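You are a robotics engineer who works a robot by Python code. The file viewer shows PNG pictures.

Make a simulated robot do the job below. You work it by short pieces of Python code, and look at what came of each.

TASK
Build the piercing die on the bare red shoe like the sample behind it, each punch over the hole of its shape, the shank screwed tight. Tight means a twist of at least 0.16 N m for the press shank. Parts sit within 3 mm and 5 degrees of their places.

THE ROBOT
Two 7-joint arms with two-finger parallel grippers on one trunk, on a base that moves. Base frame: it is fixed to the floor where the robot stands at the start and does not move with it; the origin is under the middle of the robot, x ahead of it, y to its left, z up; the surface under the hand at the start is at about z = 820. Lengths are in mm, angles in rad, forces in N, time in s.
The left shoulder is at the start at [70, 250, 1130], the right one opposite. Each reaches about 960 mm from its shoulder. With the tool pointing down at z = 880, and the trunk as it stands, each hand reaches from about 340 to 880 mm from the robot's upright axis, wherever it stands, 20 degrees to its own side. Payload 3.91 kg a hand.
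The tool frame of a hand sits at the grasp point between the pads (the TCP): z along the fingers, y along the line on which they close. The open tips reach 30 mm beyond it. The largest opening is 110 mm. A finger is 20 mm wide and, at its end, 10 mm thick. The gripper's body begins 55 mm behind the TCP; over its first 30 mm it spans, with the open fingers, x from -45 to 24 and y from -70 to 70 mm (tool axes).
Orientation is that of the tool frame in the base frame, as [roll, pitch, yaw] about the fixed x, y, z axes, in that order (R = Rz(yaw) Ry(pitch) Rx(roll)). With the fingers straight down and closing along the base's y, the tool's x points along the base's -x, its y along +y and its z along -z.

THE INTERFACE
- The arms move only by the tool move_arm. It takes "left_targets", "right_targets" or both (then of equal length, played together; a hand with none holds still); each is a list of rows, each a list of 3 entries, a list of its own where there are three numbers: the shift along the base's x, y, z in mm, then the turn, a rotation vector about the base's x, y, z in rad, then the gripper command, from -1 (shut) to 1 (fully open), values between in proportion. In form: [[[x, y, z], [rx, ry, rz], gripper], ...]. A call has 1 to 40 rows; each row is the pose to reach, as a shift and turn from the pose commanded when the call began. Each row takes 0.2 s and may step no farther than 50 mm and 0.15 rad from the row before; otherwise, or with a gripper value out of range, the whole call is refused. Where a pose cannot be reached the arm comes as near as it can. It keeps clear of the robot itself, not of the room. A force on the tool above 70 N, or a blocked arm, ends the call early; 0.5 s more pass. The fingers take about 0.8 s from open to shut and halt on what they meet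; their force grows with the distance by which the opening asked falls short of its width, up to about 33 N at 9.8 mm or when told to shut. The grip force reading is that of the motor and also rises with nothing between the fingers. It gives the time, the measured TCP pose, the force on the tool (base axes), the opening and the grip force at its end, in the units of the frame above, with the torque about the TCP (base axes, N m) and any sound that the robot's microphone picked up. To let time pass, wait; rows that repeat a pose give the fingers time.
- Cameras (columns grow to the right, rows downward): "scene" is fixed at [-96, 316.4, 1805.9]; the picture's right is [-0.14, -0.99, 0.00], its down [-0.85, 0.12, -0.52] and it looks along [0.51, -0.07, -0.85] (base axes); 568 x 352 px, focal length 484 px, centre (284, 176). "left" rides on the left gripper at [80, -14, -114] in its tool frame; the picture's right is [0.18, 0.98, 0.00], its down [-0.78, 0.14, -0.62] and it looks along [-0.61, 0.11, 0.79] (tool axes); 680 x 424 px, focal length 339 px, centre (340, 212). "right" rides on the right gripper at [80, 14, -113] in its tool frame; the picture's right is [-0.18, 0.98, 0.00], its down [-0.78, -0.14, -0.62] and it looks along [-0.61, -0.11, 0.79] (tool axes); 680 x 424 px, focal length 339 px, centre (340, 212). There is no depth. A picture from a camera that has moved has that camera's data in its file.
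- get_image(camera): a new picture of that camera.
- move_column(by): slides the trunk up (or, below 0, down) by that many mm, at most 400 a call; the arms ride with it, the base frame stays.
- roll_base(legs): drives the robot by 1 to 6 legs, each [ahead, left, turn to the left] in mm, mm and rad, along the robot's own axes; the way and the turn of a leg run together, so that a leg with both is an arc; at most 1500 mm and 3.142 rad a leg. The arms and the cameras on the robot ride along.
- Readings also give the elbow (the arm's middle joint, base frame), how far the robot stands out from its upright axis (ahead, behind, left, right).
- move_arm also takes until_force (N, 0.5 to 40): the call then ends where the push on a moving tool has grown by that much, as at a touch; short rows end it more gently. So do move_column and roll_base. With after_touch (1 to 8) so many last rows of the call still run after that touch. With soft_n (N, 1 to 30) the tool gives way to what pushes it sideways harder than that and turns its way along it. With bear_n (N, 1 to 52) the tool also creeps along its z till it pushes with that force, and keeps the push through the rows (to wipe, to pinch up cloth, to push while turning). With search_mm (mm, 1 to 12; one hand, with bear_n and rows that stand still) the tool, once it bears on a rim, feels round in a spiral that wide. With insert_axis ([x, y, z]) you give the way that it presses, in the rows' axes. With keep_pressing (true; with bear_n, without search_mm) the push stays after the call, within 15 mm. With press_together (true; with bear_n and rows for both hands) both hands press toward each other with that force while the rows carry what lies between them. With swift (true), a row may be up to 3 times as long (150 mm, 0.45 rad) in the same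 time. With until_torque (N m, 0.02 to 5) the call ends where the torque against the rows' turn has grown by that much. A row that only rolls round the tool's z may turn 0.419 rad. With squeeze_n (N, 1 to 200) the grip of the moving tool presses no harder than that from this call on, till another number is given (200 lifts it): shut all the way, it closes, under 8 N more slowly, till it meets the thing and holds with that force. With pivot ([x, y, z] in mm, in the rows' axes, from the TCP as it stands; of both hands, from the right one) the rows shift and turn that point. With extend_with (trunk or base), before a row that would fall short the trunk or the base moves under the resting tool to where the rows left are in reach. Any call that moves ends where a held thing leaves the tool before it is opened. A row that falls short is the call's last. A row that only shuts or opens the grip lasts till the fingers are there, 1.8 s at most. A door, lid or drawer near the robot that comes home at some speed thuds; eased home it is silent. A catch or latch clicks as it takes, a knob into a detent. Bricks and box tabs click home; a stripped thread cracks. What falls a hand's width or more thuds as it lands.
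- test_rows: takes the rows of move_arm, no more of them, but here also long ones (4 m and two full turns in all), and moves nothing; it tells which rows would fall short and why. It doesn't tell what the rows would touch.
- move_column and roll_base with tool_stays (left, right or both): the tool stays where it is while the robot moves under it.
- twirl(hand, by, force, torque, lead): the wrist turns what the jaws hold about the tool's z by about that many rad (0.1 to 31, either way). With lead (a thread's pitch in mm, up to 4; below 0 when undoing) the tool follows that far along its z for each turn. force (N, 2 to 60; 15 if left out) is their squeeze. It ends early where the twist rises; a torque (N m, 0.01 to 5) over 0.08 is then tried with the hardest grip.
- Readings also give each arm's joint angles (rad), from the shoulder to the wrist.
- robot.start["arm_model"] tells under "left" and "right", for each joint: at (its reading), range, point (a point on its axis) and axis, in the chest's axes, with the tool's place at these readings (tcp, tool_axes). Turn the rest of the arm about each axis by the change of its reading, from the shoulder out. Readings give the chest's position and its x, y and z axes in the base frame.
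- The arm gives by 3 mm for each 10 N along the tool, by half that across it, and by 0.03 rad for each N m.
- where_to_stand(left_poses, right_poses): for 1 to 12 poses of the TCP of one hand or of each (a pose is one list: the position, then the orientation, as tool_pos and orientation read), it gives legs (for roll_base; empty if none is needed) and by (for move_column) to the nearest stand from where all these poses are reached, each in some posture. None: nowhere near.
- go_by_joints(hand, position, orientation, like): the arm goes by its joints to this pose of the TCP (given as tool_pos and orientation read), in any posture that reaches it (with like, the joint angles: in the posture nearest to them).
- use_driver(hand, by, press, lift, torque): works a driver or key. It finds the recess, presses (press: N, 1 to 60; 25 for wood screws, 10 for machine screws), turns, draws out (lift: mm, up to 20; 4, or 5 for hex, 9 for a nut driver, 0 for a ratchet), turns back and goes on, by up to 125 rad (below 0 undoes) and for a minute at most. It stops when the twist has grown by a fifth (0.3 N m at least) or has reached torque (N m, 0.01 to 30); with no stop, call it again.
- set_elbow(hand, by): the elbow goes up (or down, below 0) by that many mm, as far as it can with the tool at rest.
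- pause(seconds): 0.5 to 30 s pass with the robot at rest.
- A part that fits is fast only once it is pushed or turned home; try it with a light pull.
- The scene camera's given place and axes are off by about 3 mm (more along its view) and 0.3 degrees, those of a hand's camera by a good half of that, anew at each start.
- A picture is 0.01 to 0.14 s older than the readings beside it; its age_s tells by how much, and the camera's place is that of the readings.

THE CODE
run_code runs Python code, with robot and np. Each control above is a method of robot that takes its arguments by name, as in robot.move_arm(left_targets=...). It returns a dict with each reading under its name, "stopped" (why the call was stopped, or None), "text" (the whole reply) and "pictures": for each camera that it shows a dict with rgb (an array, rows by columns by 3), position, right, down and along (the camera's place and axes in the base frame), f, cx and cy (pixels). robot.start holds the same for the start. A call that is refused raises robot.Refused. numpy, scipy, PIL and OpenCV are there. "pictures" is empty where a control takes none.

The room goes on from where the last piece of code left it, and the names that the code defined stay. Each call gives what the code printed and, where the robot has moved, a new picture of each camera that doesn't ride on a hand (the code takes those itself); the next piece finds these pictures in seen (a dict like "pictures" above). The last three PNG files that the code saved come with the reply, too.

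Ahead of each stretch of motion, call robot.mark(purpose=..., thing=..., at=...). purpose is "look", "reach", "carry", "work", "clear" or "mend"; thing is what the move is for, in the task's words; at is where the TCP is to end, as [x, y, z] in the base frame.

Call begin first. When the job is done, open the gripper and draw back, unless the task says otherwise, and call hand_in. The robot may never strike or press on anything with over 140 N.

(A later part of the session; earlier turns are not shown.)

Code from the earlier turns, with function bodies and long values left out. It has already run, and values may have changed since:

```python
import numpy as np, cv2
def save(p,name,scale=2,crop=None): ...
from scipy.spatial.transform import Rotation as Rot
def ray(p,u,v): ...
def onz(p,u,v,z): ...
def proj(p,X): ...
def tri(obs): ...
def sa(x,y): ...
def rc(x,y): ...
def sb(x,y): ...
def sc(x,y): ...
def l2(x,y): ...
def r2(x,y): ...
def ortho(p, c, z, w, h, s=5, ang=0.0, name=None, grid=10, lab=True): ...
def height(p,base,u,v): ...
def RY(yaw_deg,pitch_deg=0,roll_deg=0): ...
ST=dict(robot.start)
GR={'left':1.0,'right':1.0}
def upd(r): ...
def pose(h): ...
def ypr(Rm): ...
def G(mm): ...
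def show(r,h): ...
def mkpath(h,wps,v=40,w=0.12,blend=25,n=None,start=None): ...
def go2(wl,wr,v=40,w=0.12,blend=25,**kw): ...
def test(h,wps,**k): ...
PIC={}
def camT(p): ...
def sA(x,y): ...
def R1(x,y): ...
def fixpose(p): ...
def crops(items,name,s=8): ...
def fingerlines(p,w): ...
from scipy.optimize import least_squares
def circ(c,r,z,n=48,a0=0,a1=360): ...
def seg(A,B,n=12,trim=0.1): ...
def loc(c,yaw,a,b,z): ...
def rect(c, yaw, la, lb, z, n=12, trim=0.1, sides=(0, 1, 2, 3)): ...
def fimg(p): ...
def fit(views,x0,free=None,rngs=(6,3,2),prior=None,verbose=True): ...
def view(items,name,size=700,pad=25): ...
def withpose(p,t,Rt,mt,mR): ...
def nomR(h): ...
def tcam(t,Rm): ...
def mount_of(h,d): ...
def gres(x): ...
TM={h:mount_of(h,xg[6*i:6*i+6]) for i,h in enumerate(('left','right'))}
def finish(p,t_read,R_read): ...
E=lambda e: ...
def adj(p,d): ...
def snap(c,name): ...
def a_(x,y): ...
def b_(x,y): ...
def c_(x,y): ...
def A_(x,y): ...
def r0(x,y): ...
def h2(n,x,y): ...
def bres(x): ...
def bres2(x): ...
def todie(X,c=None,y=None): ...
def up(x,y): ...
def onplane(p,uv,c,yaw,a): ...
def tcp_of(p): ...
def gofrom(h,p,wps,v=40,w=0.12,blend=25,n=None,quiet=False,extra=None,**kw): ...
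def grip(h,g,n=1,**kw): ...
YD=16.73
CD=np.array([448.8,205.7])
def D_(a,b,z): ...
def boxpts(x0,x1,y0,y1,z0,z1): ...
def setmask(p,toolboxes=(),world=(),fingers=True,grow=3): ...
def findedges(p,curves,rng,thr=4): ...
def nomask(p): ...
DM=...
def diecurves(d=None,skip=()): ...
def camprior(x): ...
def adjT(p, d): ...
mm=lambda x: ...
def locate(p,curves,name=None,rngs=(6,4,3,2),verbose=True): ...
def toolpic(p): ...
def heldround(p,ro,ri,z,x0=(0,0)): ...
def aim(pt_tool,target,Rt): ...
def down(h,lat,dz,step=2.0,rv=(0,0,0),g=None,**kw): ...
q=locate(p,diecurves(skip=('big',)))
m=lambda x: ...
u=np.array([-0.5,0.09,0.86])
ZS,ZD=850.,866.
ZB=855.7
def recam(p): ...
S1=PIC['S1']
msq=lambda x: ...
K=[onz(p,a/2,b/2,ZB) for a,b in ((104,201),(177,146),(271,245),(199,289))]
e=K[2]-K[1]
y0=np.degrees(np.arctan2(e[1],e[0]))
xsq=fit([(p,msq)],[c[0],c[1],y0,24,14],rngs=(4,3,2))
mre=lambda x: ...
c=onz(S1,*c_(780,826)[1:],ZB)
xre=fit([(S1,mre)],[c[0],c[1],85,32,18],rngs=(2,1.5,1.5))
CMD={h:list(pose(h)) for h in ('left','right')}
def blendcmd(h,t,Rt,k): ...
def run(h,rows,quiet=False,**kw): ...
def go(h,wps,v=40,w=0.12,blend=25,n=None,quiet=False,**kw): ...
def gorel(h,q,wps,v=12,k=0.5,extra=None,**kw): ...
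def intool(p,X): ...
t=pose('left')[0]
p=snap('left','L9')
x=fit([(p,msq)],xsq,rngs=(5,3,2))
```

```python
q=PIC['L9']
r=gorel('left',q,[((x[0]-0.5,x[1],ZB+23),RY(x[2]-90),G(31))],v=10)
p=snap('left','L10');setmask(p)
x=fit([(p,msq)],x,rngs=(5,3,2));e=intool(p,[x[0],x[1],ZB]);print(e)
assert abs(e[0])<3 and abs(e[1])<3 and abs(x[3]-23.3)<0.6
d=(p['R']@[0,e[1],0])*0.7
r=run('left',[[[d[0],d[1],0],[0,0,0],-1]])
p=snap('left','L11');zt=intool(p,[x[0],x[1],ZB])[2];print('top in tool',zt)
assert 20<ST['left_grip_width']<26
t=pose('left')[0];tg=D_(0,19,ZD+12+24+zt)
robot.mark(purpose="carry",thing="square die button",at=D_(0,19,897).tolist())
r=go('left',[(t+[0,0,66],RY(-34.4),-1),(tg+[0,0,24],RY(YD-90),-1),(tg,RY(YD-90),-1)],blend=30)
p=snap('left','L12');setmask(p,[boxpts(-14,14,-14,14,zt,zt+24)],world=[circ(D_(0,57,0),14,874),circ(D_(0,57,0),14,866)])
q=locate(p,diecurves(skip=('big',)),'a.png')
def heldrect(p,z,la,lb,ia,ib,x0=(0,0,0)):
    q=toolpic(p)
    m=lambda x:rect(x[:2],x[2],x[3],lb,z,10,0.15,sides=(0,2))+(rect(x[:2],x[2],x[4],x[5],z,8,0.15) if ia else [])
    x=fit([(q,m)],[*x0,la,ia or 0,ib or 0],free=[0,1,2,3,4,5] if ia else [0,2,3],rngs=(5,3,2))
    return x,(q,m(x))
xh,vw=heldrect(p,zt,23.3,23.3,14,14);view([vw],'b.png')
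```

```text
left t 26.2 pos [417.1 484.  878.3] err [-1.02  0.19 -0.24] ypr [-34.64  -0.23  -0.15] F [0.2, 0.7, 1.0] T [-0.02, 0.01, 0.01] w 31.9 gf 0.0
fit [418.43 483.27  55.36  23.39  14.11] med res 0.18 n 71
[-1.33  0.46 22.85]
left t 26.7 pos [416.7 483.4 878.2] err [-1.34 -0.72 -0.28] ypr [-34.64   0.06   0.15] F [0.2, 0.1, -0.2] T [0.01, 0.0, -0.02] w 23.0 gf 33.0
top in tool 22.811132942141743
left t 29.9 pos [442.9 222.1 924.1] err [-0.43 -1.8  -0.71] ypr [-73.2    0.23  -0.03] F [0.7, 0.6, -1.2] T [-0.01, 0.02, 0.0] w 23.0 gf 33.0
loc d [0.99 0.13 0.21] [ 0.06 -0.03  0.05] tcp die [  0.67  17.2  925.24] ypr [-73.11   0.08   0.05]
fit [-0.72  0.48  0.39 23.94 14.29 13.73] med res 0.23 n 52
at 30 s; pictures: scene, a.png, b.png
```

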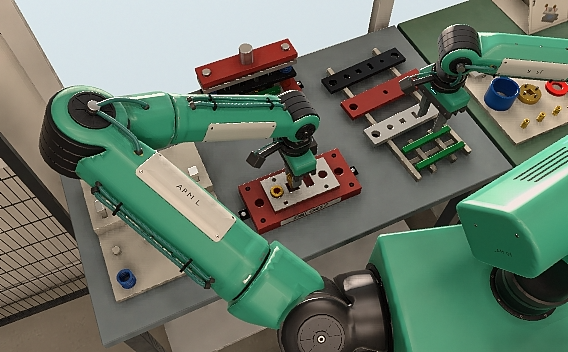

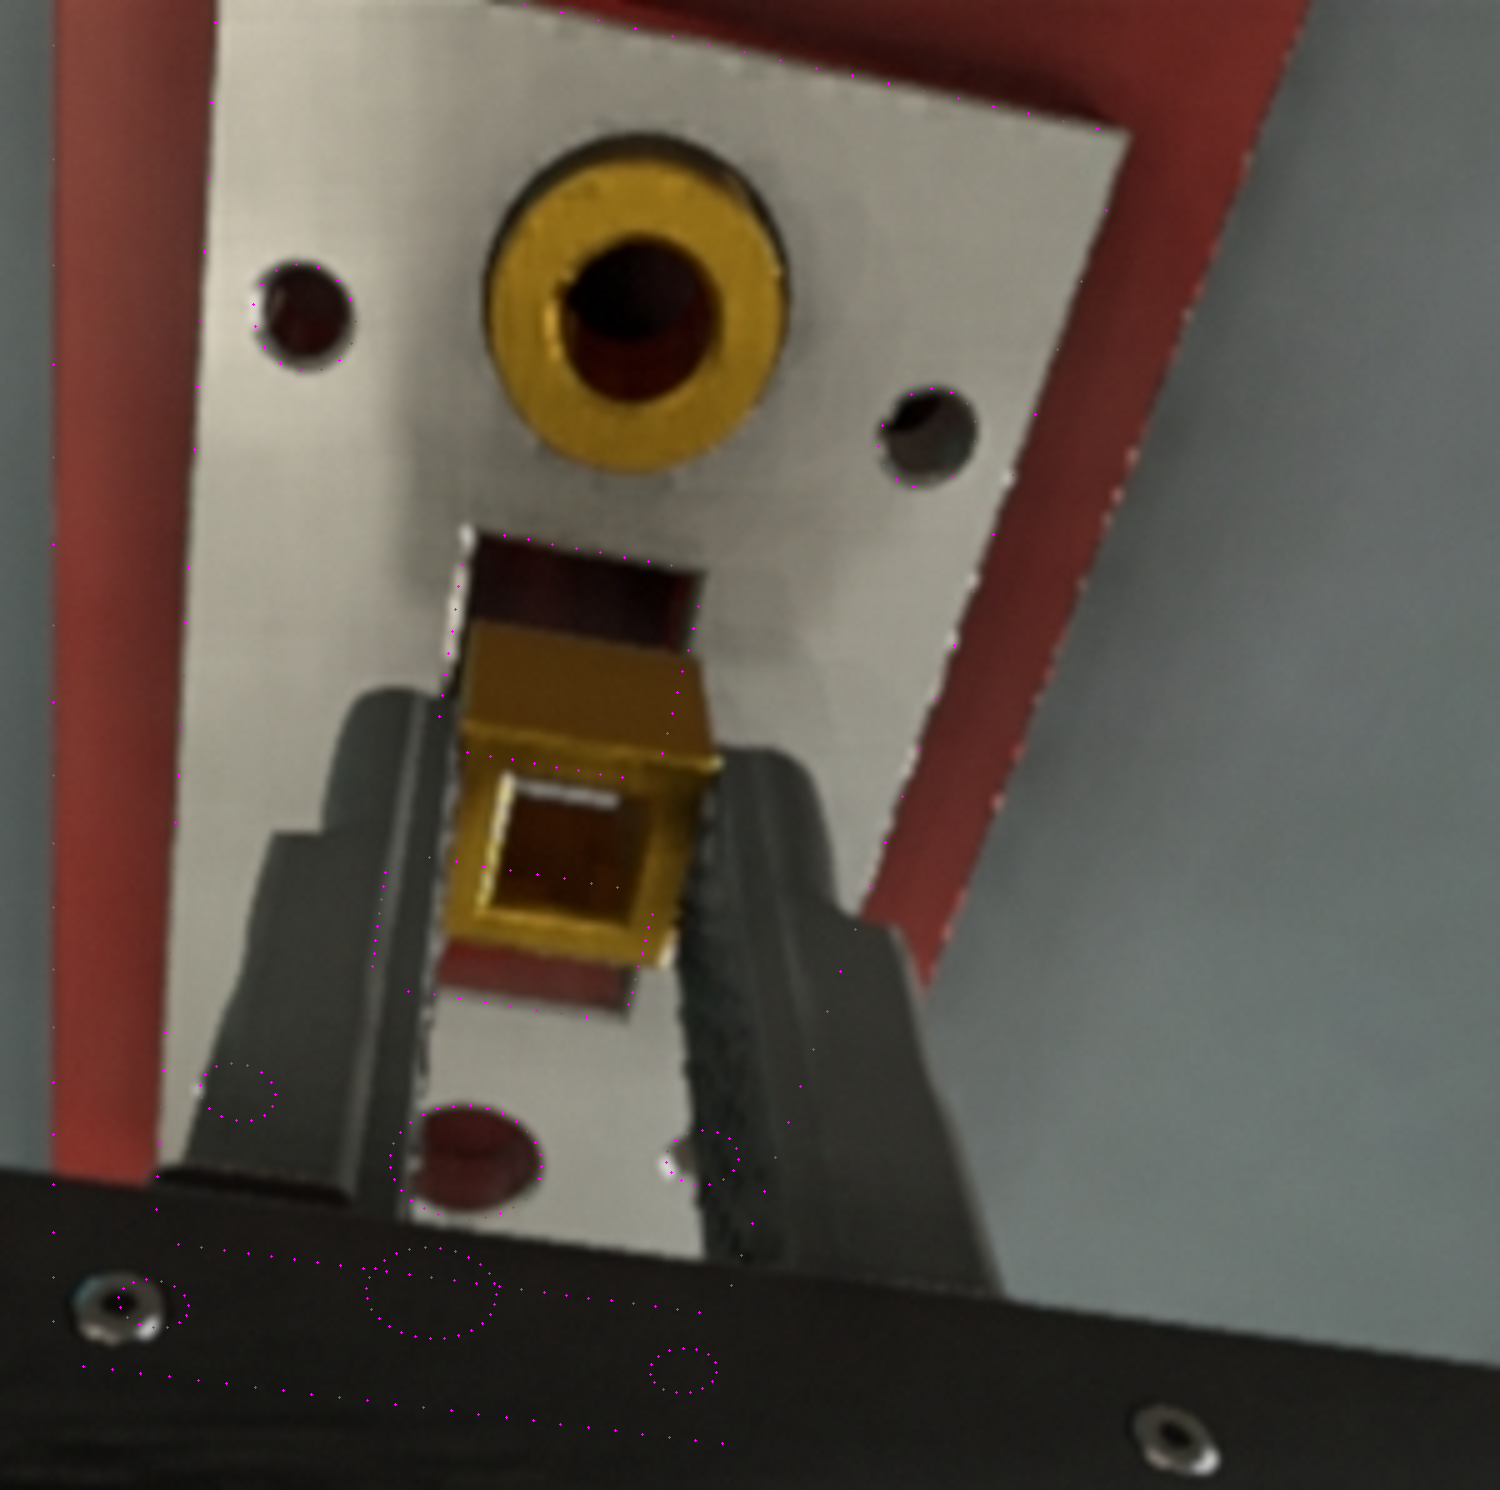

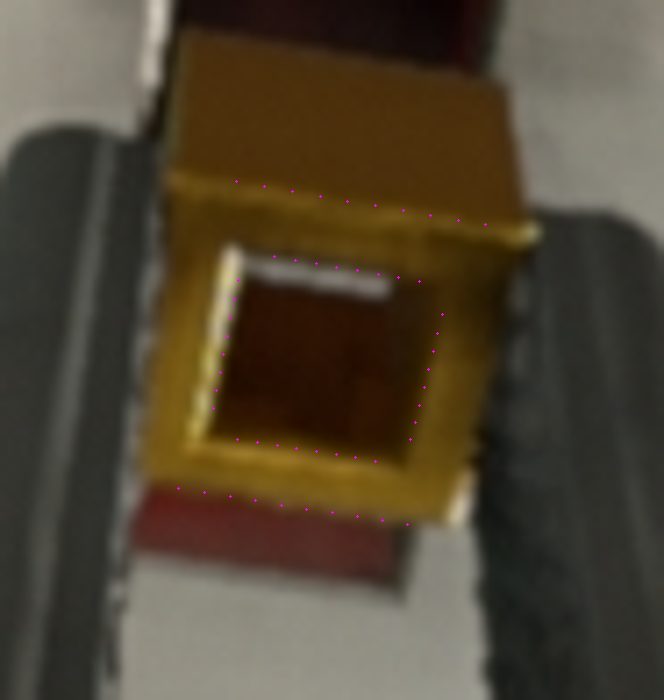

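```python
def insert(h,q,bot,target,Rt,depth,force=5,over=3,k=0.5,mid=3.0,gap=2.5,slow=4,**kw):
    """bot: leading point of the held part in tool axes; target: entry point; depth: way to the seat"""
    t,Rq=tcp_of(q);tr,Rr=pose(h);c,Rc=CMD[h]
    st=t+k*(c-(tr+q['t_cam'])/2)
    Rs=(Rot.from_rotvec(k*(Rot.from_matrix(Rc)*Rot.from_matrix(Rr).inv()).as_rotvec())*Rot.from_matrix(Rq)).as_matrix()
    d=aim(bot,target,Rt)-st;rv=(Rot.from_matrix(Rt)*Rot.from_matrix(Rs).inv()).as_rotvec()
    print('shift to entry',d,'turn',np.degrees(rv))
    rows=[];H=-d[2]-gap;n=max(1,int(np.ceil(H/4.5)))
    for i in range(n):
        f=min(1,(i+1)/max(1,n-1));rows.append([[d[0]*f,d[1]*f,-max(H,0)*(i+1)/n],(rv*f).tolist(),GR[h]])
    z=-gap
    while z<depth+over:
        z+=1.7 if (z<2.5 or z>depth-slow) else min(mid,max(1.7,depth-slow+1.7-z))
        rows.append([[d[0],d[1],d[2]-z],rv.tolist(),GR[h]])
    rows=[[[float(a) for a in r_[0]],r_[1],r_[2]] for r_ in rows]
    r=run(h,rows,until_force=force,**kw)
    got=(tr[2]-pose(h)[0][2])+d[2]-(st[2]-t[2])*0
    print('rows',len(rows),'went in about %.1f of %.1f'%(got,depth))
    return r,got
bot=np.array([-0.9,0.1,zt+23.6])
r,got=insert('left',q,bot,D_(0,19,ZD),RY(YD-90),16)
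p=snap('left','L13');setmask(p,[boxpts(-14,14,-14,14,zt,zt+10)],world=[circ(D_(0,57,0),14,874),circ(D_(0,57,0),14,866)])
q=locate(p,diecurves(skip=('big','sq')));print('bottom',todie(q['tcp']+q['R']@bot,CD,YD))
save(p,'l.png',3,(180,0,520,280))
```

```text
shift to entry [ -1.37   1.76 -12.63] turn [-0.03  0.06 -0.13]
left t 32.0 pos [442.4 226.  911.4] err [ 0.55  0.79 19.9 ] ypr [-73.14   0.17   0.09] F [0.0, -0.5, 0.7] T [-0.07, -0.03, -0.04] w 23.0 gf 33.3
   > stopped in row 8 (left hand): the force on the tool changed by as much as was asked; the commanded pose now lies on the row's line, as far along as the tool got
rows 14 went in about 0.1 of 16.0
loc d [-0.21  0.31  0.58] [ 0.02 -0.06  0.  ] tcp die [ -0.34  21.84 912.31] ypr [-73.15   0.16   0.2 ]
bottom [ -0.07  20.82 865.9 ]
at 32 s; pictures: scene, l.png
```

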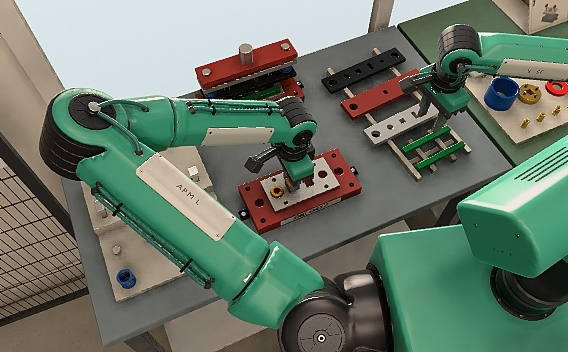

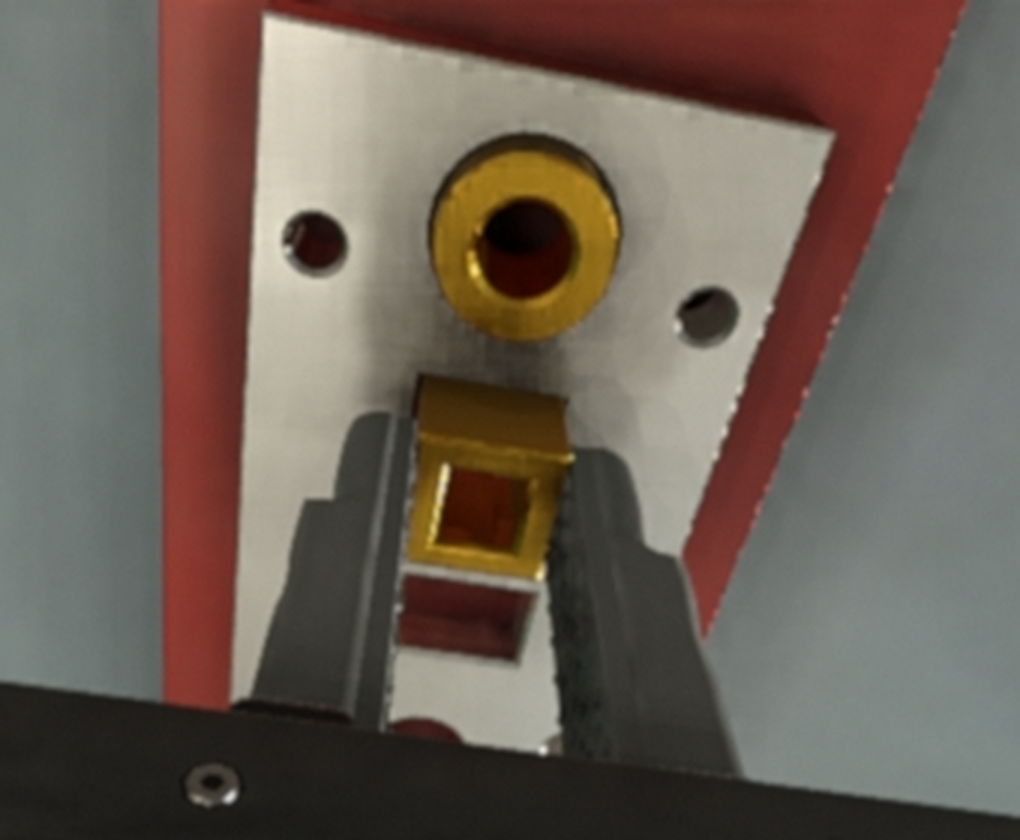

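```python
def nudge(h,da,db,depth,force=5,over=3,up=0.4,rv=(0,0,0),mid=3.0,slow=4,**kw):
    l=loc((0,0),YD,da,db,0);z0=pose(h)[0][2];zs=[up,0.0];z=0
    while z<depth+over:
        z+=1.5 if (z<2.5 or z>depth-slow) else min(mid,max(1.5,depth-slow+1.5-z));zs.append(-z)
    r=run(h,[[[float(l[0]),float(l[1]),float(z)],[float(a) for a in rv],GR[h]] for z in zs],until_force=force,**kw)
    got=z0-pose(h)[0][2];print('sank %.1f of %.1f'%(got,depth));return r,got
r,got=nudge('left',0.0,-1.8,16)
p=snap('left','L14');setmask(p,[boxpts(-14,14,-14,14,zt,zt+10)],world=[circ(D_(0,57,0),14,874),circ(D_(0,57,0),14,866)])
q=locate(p,diecurves(skip=('big','sq')));print('bottom',todie(q['tcp']+q['R']@bot,CD,YD))
save(p,'l.png',3,(180,0,520,280))
```

```text
left t 34.7 pos [443.8 225.  896.8] err [0.88 0.72 4.9 ] ypr [-73.03   0.06   0.03] F [0.6, -0.2, -0.5] T [-0.01, 0.0, 0.01] w 23.0 gf 32.7
   > stopped in row 11 (left hand): the force on the tool changed by as much as was asked; the commanded pose now lies on the row's line, as far along as the tool got
sank 14.6 of 16.0
loc d [-0.27  0.11  0.28] [ 0.47 -0.01 -0.09] tcp die [ -0.14  19.98 897.06] ypr [-73.14  -0.46   0.13]
bottom [  0.07  19.45 850.64]
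at 35 s; pictures: scene, l.png
```

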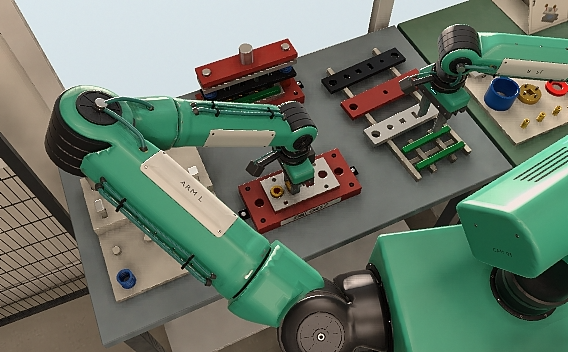

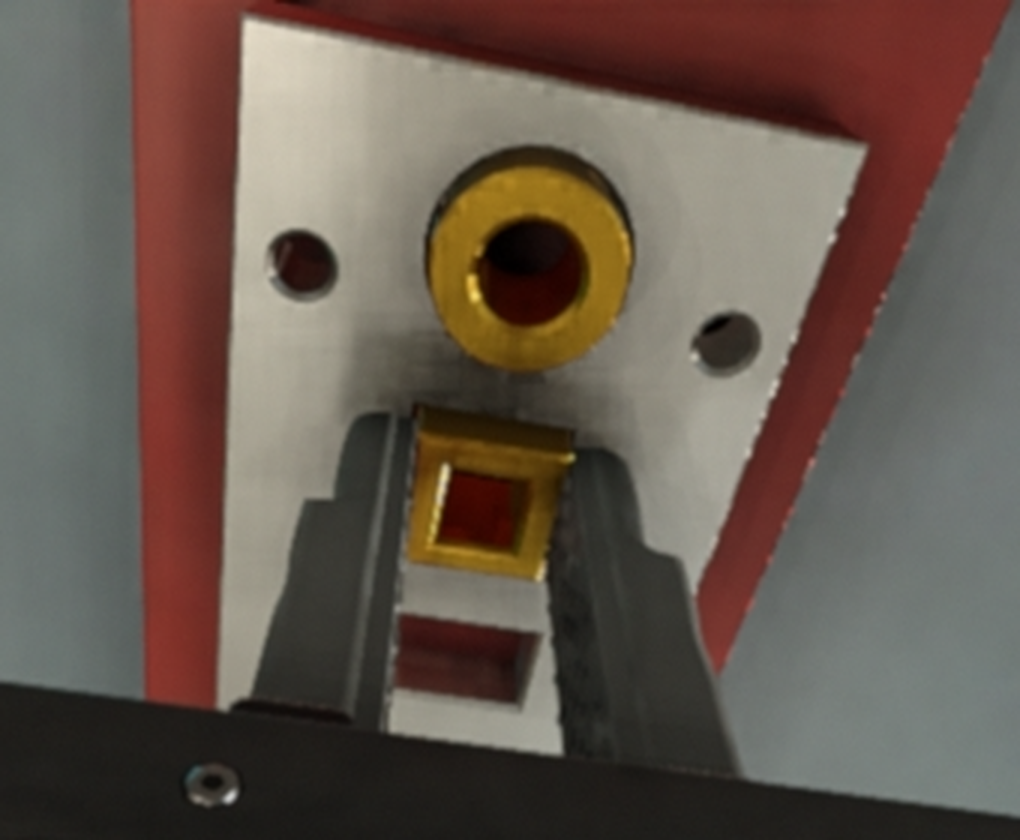

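```python
def run(h,rows,quiet=False,**kw):
    r=upd(robot.move_arm(**{h+'_targets':rows},**kw));GR[h]=rows[-1][2]
    c,Rc=CMD[h];CMD[h]=[c+rows[-1][0],Rot.from_rotvec(rows[-1][1]).as_matrix()@Rc]
    t,Rt=pose(h);err=t-CMD[h][0]
    if any(k in kw for k in ('soft_n','search_mm','pivot')): CMD[h]=[t,Rt]
    elif r['stopped'] or 'bear_n' in kw:
        if np.hypot(*err[:2])<3.5: CMD[h][0][2]=t[2];blendcmd(h,t,Rt,0.2)
        else: CMD[h]=[t,Rt]
    else:
        c0=CMD[h][0].copy();blendcmd(h,t,Rt,0.15)
        last=np.linalg.norm(rows[-1][0])
        CMD[h][0]=c0+(0.15 if last<40 else 0.03)*err
    if not quiet:
        print(h,'t',r.get('t'),'pos',t,'err',err,'ypr',ypr(Rt),'F',r.get(h+'_wrist_force'),'T',r.get(h+'_torque'),'w',r.get(h+'_grip_width'),'gf',r.get(h+'_finger_force'))
        known=('t:','left_','right_','trunk travel','robot x','stands out','chest ','left joints allow','right joints allow')
        for l in r['text'].split('\n'):
            if l.strip() and not l.startswith(known): print('   >',l[:330])
    return r
CMD['left'][0][:2]=[443.2,224.3]
robot.mark(purpose="clear",thing="square die button",at=pose('left')[0].tolist())
r=grip('left',G(32))
t=CMD['left'][0]
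robot.mark(purpose="reach",thing="oblong die button",at=[331.1,475.8,879])
r=go('left',[(t+[0,0,45],RY(YD-90),G(34)),((331.1,475.8,940),RY(-3.8),G(42)),((331.1,475.8,898),RY(-3.8),G(42))],blend=30)
p=snap('left','L15');setmask(p)
mre=lambda x:rect(x[:2],x[2],x[3],x[4],ZB,10)+rect(x[:2],x[2],x[5],x[6],ZB,8,0.15)
x=fit([(p,mre)],list(xre)+[22,8],rngs=(5,3,2));print(intool(p,[x[0],x[1],ZB]))
view([(p,mre(x))],'a.png',size=900,pad=70)
save(snap('scene','S2'),'b.png',8,(230,140,370,245))
```

```text
left t 35.6 pos [443.7 225.2 897.1] err [0.5 0.9 0.3] ypr [-73.6    0.11  -0.03] F [0.5, -0.2, -0.1] T [0.01, -0.01, -0.05] w 32.0 gf 0.1
left t 39.1 pos [329.5 478.7 897.4] err [-1.6  2.9 -0.6] ypr [-4.16 -0.06  0.09] F [0.9, -0.5, 0.2] T [0.03, -0.02, 0.02] w 42.1 gf 0.1
fit [330.7  475.67  87.77  30.35  17.85  22.44   9.68] med res 0.12 n 72
[-1.52 -2.94 42.73]
at 39 s; pictures: scene, a.png, b.png
```

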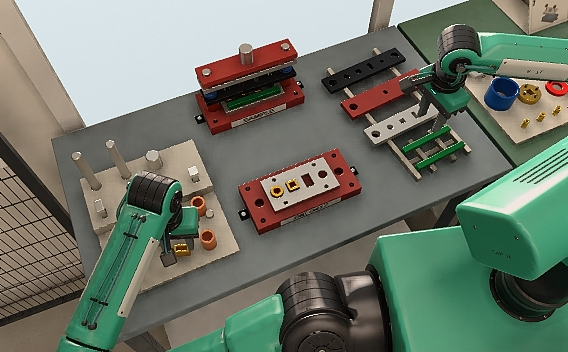

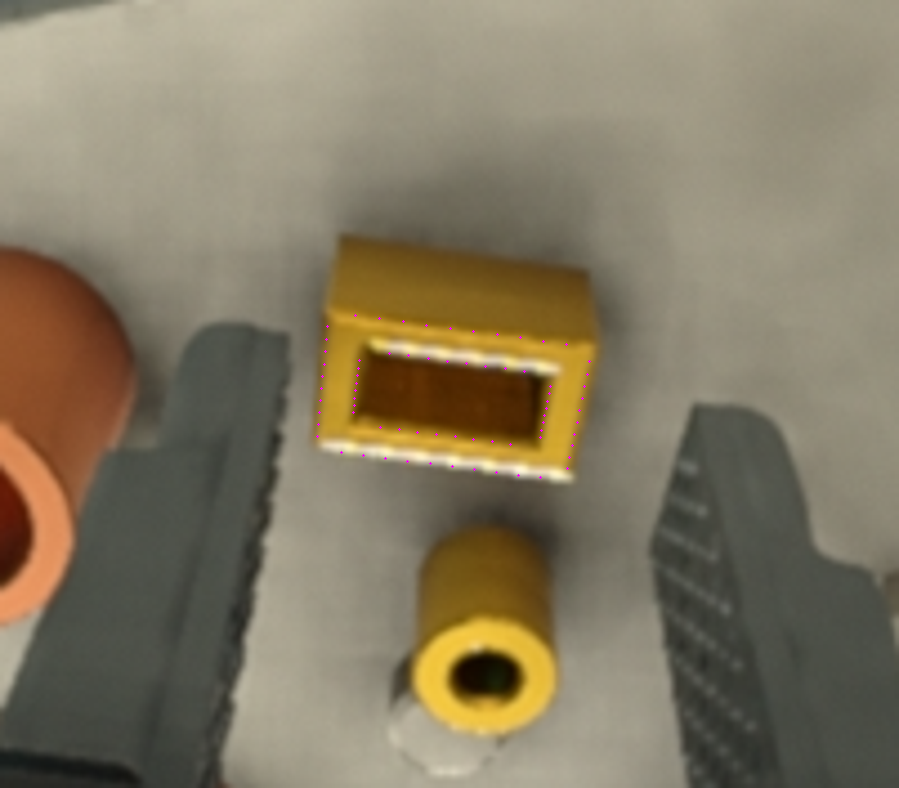

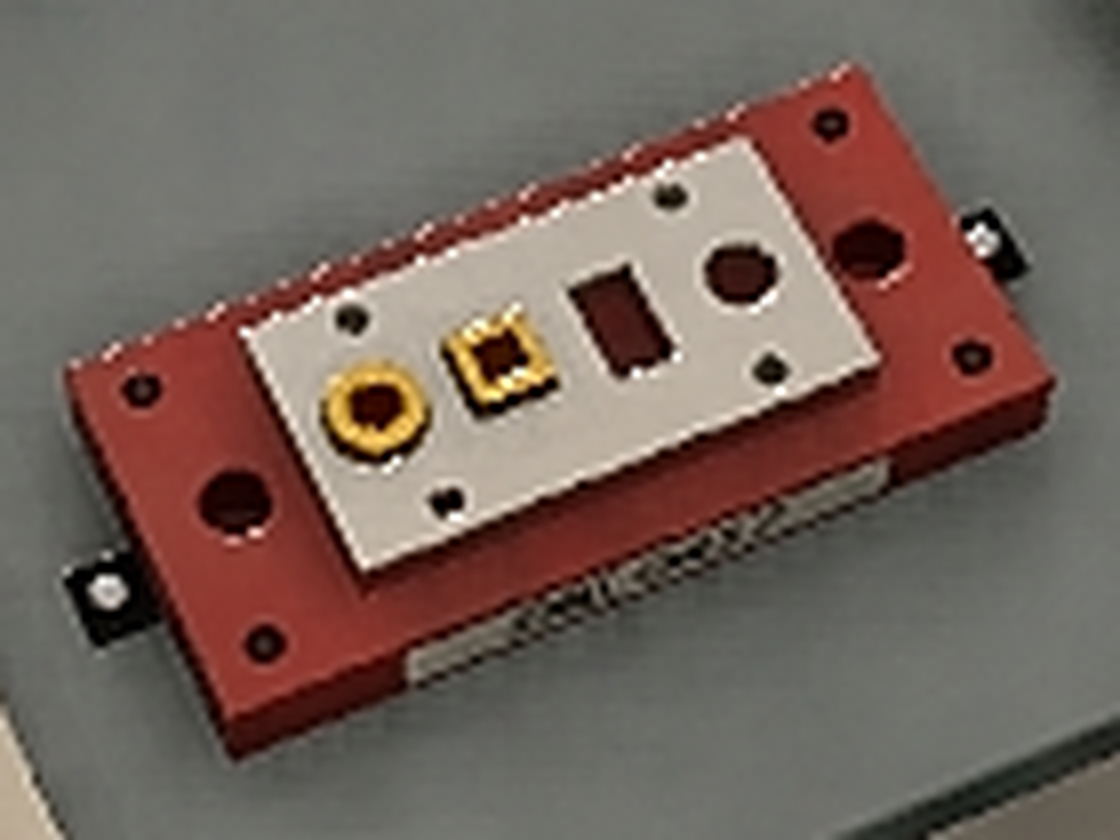

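```python
def closeon(h,p,e,lim=3.2,g=-1,f=0.7,**kw):
    assert abs(e[0])<lim+1 and abs(e[1])<lim,e
    d=(p['R']@[e[0] if abs(e[0])>1.5 else 0,e[1],0])*f
    return run(h,[[[float(d[0]),float(d[1]),0],[0,0,0],g]],**kw)
q=PIC['L15']
r=gorel('left',q,[((x[0],x[1],ZB+23),RY(x[2]-90),G(40))],v=10,k=0.7)
p=snap('left','L16');setmask(p)
x=fit([(p,mre)],x,rngs=(5,3,2));e=intool(p,[x[0],x[1],ZB]);print(e)
assert abs(x[3]-30.4)<0.7
r=closeon('left',p,e)
p=snap('left','L17');zt=(intool(p,[x[0],x[1],ZB])[2]+e[2])/2;print('top in tool',zt)
assert 27<ST['left_grip_width']<33
t=CMD['left'][0];tg=D_(0,-19,ZD+12+24+zt)
robot.mark(purpose="carry",thing="oblong die button",at=D_(0,-19,897).tolist())
r=go('left',[(t+[0,0,62],RY(-3),-1),(tg+[0,0,22],RY(YD-90),-1),(tg,RY(YD-90),-1)],blend=30)
def btn(n):
    W=[np.r_[circ(D_(0,57,0),14,874),circ(D_(0,57,0),14,866)]]
    for b,la,lb in ((19,24,24),(-19,31,18),(-57,20,20))[:n-1]:
        W.append(np.concatenate(rect(D_(0,b,0),YD,la,lb,874,2,0)+rect(D_(0,b,0),YD,la,lb,866,2,0)))
    return W
p=snap('left','L18');setmask(p,[boxpts(-10,10,-16,16,zt,zt+24)],world=btn(2))
q=locate(p,diecurves(skip=('big','sq')),'a.png')
xh,vw=heldrect(p,zt,17.8,30.4,9.7,22.4);view([vw],'b.png')
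```

```text
left t 40.3 pos [332.  475.7 878. ] err [ 0.82  0.85 -0.56] ypr [-2.5  -0.29  0.15] F [0.0, 0.3, -1.0] T [0.0, 0.01, 0.01] w 40.0 gf 0.1
fit [331.02 476.29  87.5   30.47  17.88  22.32   9.78] med res 0.13 n 72
[ 0.55 -0.32 22.91]
left t 40.8 pos [331.7 475.8 877.9] err [ 0.41  1.05 -0.58] ypr [-2.5   0.06 -0.09] F [-0.9, 0.2, -0.6] T [0.02, 0.02, 0.01] w 31.3 gf 33.2
top in tool 22.867922669209484
left t 44.3 pos [454.3 189.1 925.3] err [0.03 1.6  0.43] ypr [-73.49   0.17   0.21] F [-0.3, -0.4, -1.5] T [-0.02, -0.02, 0.01] w 31.3 gf 32.8
loc d [-0.27  0.2   0.82] [-0.01 -0.23 -0.07] tcp die [ -0.16 -17.2  926.37] ypr [-73.47   0.15   0.43]
fit [ 0.57  0.35 -0.42 17.74 10.26 21.44] med res 0.18 n 52
at 44 s; pictures: scene, a.png, b.png
```

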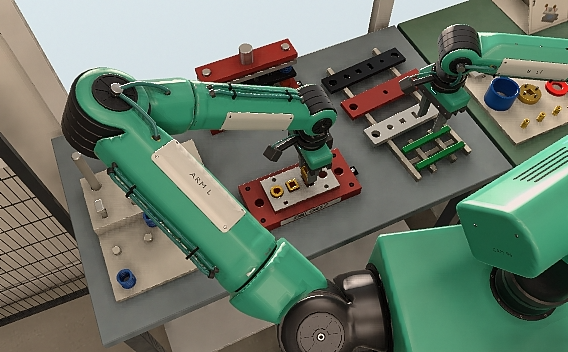

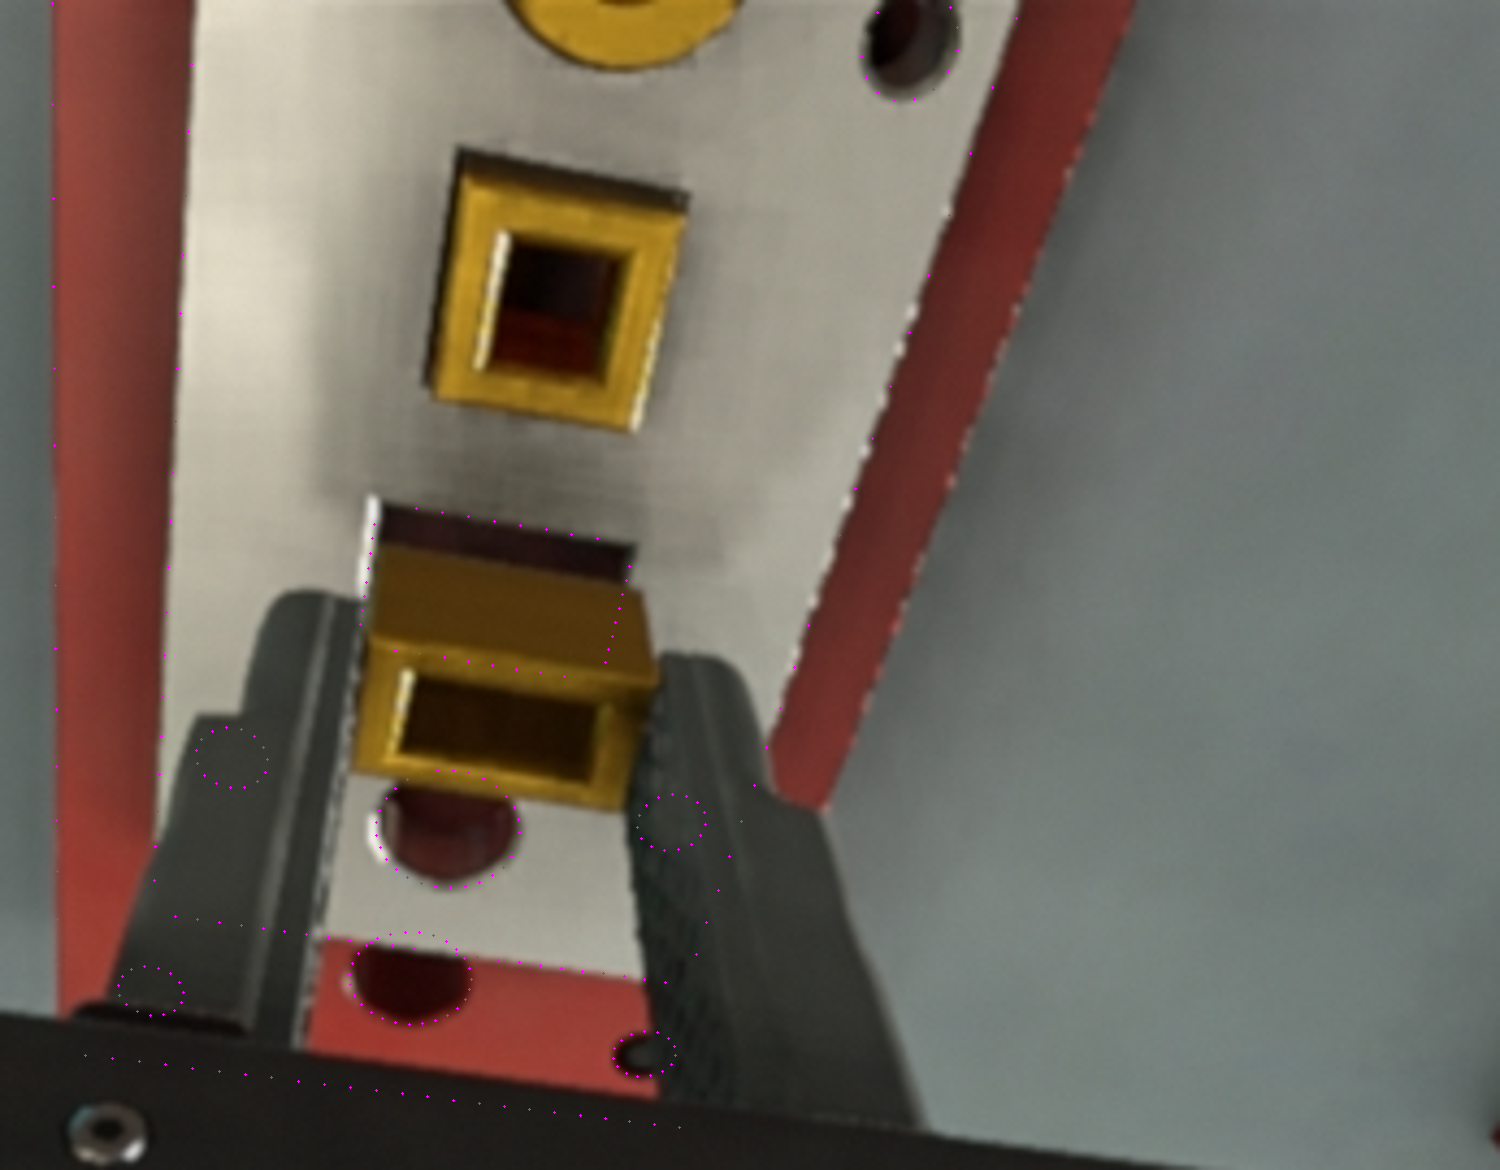

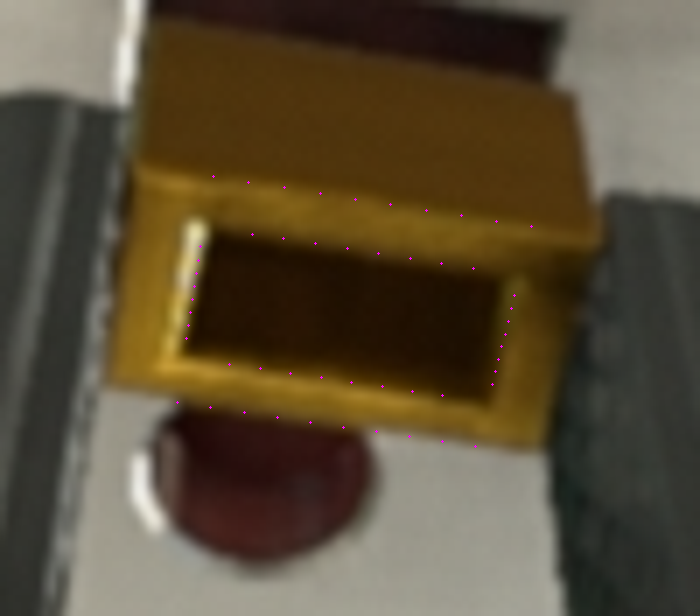

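```python
CMD['left'][0][:2]+=[0.35,0.6]
bot=np.array([0.55,0.0,zt+23.6])
r,got=insert('left',q,bot,D_(0,-19,ZD),RY(YD-90),16,k=0.8)
p=snap('left','L19');setmask(p,[boxpts(-10,10,-16,16,zt,zt+12)],world=btn(2))
q=locate(p,diecurves(skip=('big','sq','rect')));print('bottom',todie(q['tcp']+q['R']@bot,CD,YD))
save(p,'l.png',3,(180,0,520,280))
```

```text
shift to entry [  0.23  -1.54 -13.37] turn [-0.05  0.28  0.05]
left t 46.3 pos [455.  187.7 910.5] err [ 0.15  1.09 19.49] ypr [-73.54  -0.17  -0.38] F [-0.7, 0.1, -0.8] T [-0.01, 0.02, -0.01] w 31.3 gf 32.8
   > stopped in row 8 (left hand): the force on the tool changed by as much as was asked; the commanded pose now lies on the row's line, as far along as the tool got
rows 14 went in about 1.4 of 16.0
loc d [-0.53 -0.13  0.5 ] [ 0.26 -0.1   0.  ] tcp die [ -0.38 -19.68 911.52] ypr [-73.44  -0.34  -0.16]
bottom [ -0.5  -18.86 865.06]
at 46 s; pictures: scene, l.png
```

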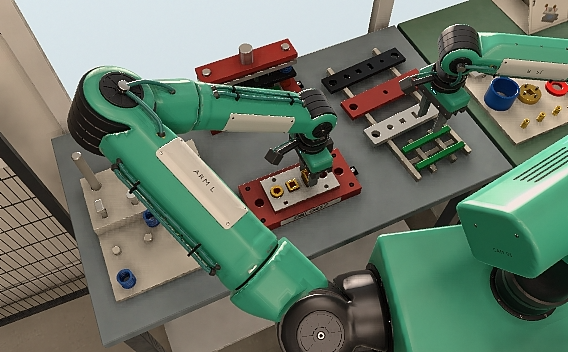

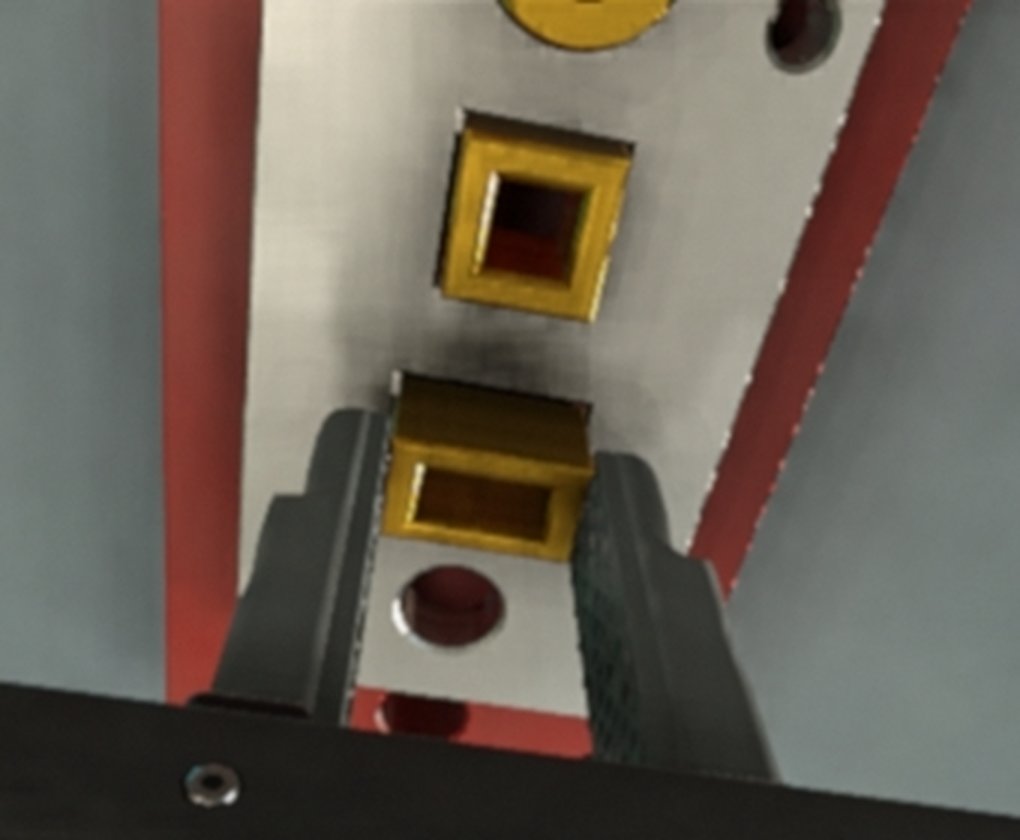

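```python
r,got=nudge('left',0.7,0.0,15,force=10,up=0.0)
p=snap('left','L20');setmask(p,[boxpts(-10,10,-16,16,zt,zt+12)],world=btn(2))
q=locate(p,diecurves(skip=('big','sq','rect')));print('bottom',todie(q['tcp']+q['R']@bot,CD,YD))
save(p,'l.png',3,(180,0,520,280))
```

```text
left t 48.6 pos [453.4 187.  896.1] err [-2.15 -0.03  3.6 ] ypr [-73.43  -0.06  -0.03] F [0.1, 2.8, 7.7] T [0.08, -0.07, 0.04] w 31.3 gf 32.9
sank 14.4 of 15.0
loc d [-0.73  0.4   1.  ] [-0.29 -0.86  0.16] tcp die [ -1.04 -19.26 897.91] ypr [-73.22   0.36   0.68]
bottom [ -0.49 -19.   851.44]
at 49 s; pictures: scene, l.png
```

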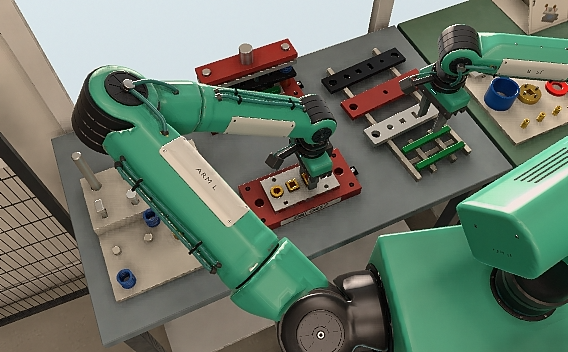

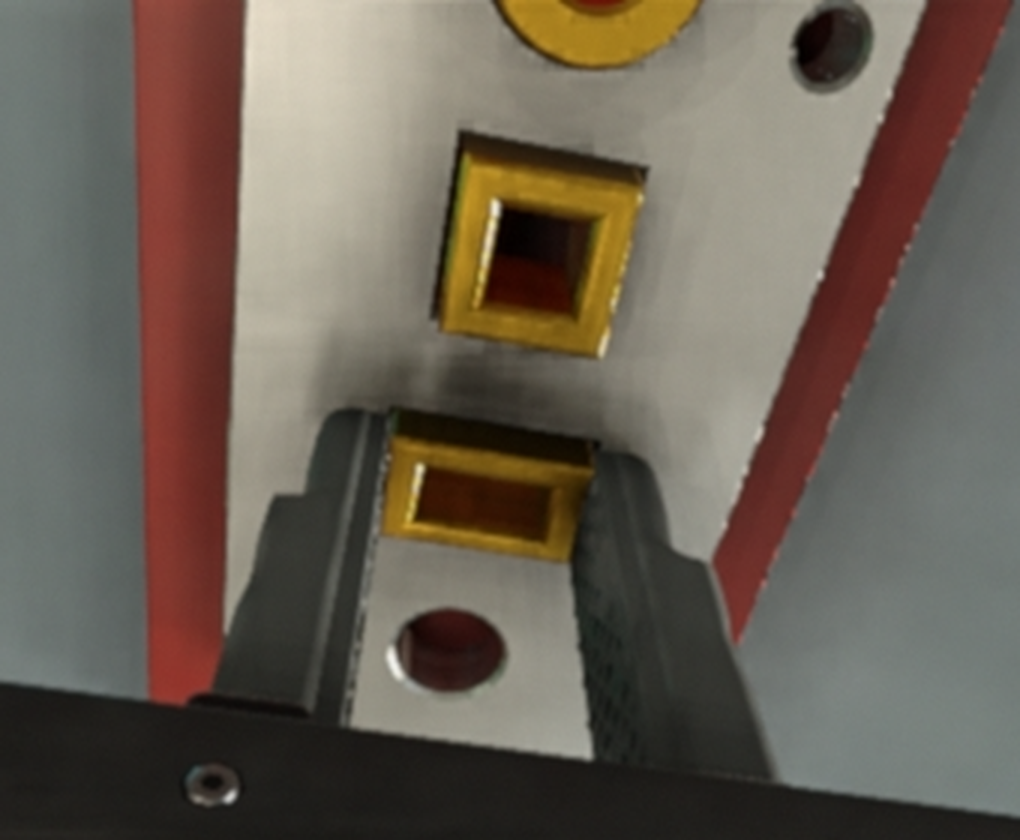

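```python
def camprior(x): return np.r_[x[:3]/1.0,x[3:6]/np.radians(0.06)]*0.5
_fit=fit
def fit(views,x0,free=None,rngs=(6,3,2),prior=None,verbose=True):
    x=np.array(x0,float);free=list(range(len(x))) if free is None else list(free)
    gp=lambda p,x:p(x) if callable(p) else p
    for rng in rngs:
        E=[findedges(gp(p,x),m(x),rng) for p,m in views];fs=max(0.4,rng/6)
        def res(y):
            xx=x.copy();xx[free]=y;out=[]
            for (p,m),(Q,N,ok) in zip(views,E):
                q=proj(gp(p,xx),np.concatenate(m(xx)));e=((q-Q)*N).sum(1)[ok]
                out.append(np.sign(e)*fs*np.sqrt(np.log1p((e/fs)**2)))
            if prior: out.append(np.atleast_1d(prior(xx)))
            return np.concatenate(out)
        s=least_squares(res,x[free],x_scale='jac');x[free]=s.x
    fit.last=(np.median(np.abs(s.fun)),len(s.fun))
    if verbose: print('fit',np.round(x,2),'med res %.2f'%fit.last[0],'n',len(s.fun))
    return x
locate(PIC['L20'],diecurves(skip=('big','sq','rect')))
mr=lambda z:(lambda x:[circ(x[:2],x[2],z),circ(x[:2],x[3],z)])
xs_=fit([(nomask(PIC['L15']),mr(ZB))],[372.6,484.5,9.5,5],rngs=(4,3,2))
xs2=fit([(nomask(PIC['L9']),mr(ZB))],xs_,rngs=(4,3,2))
c=(xs_+xs2)/2
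CMD['left'][0]-=0.15*np.array([-2.15,-0.03,3.6])
robot.mark(purpose="clear",thing="oblong die button",at=pose('left')[0].tolist())
r=run('left',[[[0,0,3.5],[0,0,0],G(39)]])
t=CMD['left'][0]
robot.mark(purpose="reach",thing="small round die button",at=[c[0],c[1],879])
r=go('left',[(t+[0,0,45],RY(YD-90),G(39)),((c[0],c[1],938),RY(YD-90),G(36)),((c[0],c[1],ZB+23),RY(YD-90),G(36))],blend=25)
p=snap('left','L21');setmask(p)
x=fit([(p,mr(ZB))],c,rngs=(6,3,2));e=intool(p,[x[0],x[1],ZB]);print(e)
view([(p,mr(ZB)(x))],'a.png',size=900,pad=70)
```

```text
loc d [-0.05 -0.15  0.34] [-0.   -0.03  0.05] tcp die [ -0.55 -19.98 897.25] ypr [-73.34  -0.15  -0.03]
fit [371.74 484.41   9.48   4.94] med res 0.13 n 93
fit [372.61 484.08   9.48   5.23] med res 0.09 n 96
left t 49.4 pos [453.6 187.1 895.9] err [-1.95  0.07 -0.1 ] ypr [-73.43  -0.06  -0.03] F [0.3, 0.1, 1.2] T [0.04, -0.09, 0.0] w 39.5 gf 0.5
left t 53.0 pos [370.5 483.1 877.1] err [-1.68 -1.14 -1.6 ] ypr [-73.43   0.17   0.03] F [0.0, -0.6, 0.5] T [-0.01, 0.03, 0.0] w 36.2 gf 0.0
fit [371.76 484.71   9.65   5.11] med res 0.30 n 93
[ 1.32  1.59 21.64]
at 53 s; pictures: scene, a.png
```

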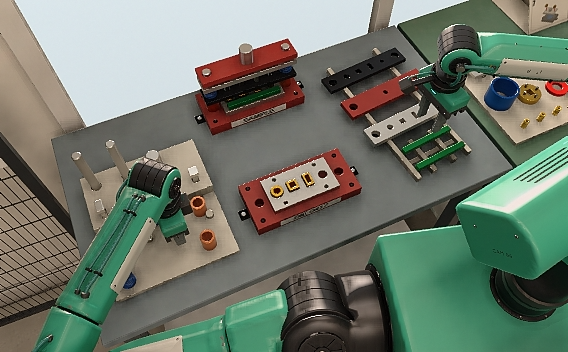

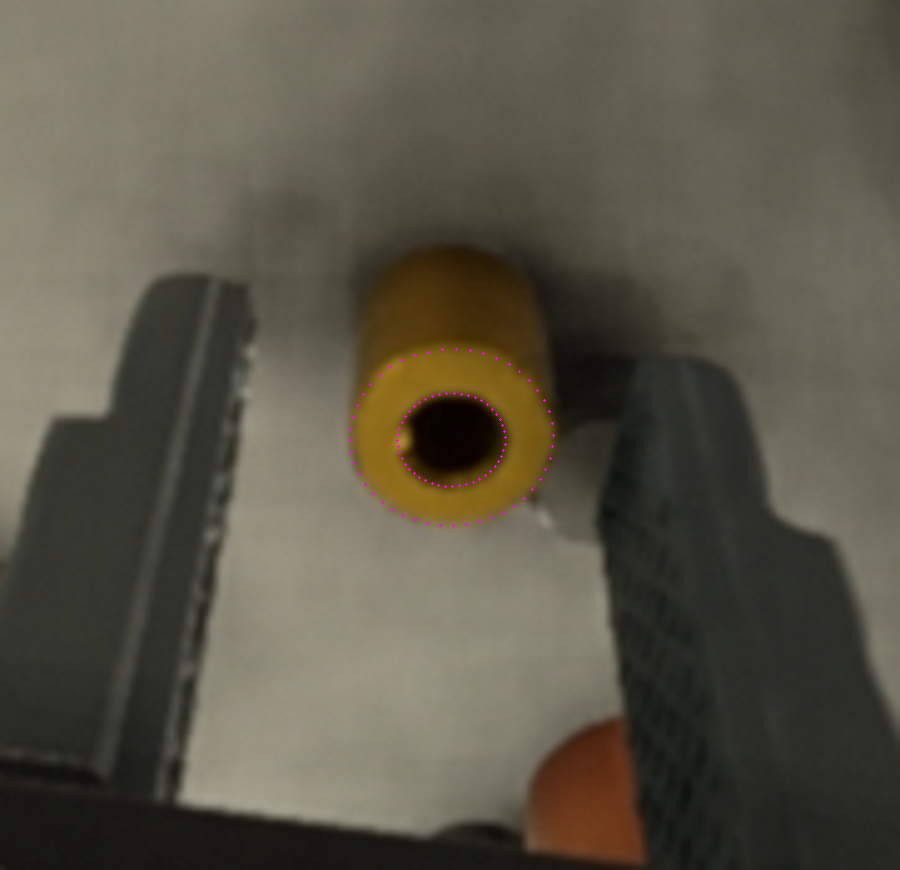

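```python
CMD['left'][0][0]-=0.8
d=(p['R']@[e[0],e[1],0])*0.7
r=run('left',[[[d[0],d[1],1.0],[0,0,0],-1]])
p=snap('left','L22');zt=intool(p,[x[0],x[1],ZB])[2];print('top in tool',zt)
assert 16<ST['left_grip_width']<22
t=CMD['left'][0];tg=D_(0,-57,ZD+9+24+zt)
robot.mark(purpose="carry",thing="small round die button",at=D_(0,-57,897).tolist())
r=go('left',[(t+[0,0,62],None,-1),(tg+[0,0,25],RY(YD-90),-1),(tg,RY(YD-90),-1)],blend=30)
p=snap('left','L23');setmask(p,[boxpts(-10,10,-10,10,zt,zt+24)],world=btn(3))
q=locate(p,diecurves(skip=('big','sq','rect')),'a.png')
xh,vw=heldround(p,9.6,5.1,zt);view([vw],'b.png')
```

```text
left t 53.8 pos [371.9 484.5 879.1] err [-0.23 -0.91 -0.55] ypr [-73.43   0.17  -0.09] F [0.3, 0.4, 0.2] T [-0.01, -0.02, 0.01] w 18.6 gf 32.1
top in tool 22.941827258443077
left t 57.4 pos [467.3 151.1 921.9] err [ 2.09 -0.01 -0.04] ypr [-73.43   0.17  -0.09] F [-0.9, 0.2, 0.1] T [0.02, -0.02, -0.01] w 18.6 gf 32.7
loc d [0.48 0.53 0.58] [ 0.02 -0.03  0.02] tcp die [  2.49 -57.1  922.95] ypr [-73.38   0.06  -0.02]
fit [ 0.37  0.25 10.11  5.  ] med res 0.27 n 88
at 57 s; pictures: scene, a.png, b.png
```

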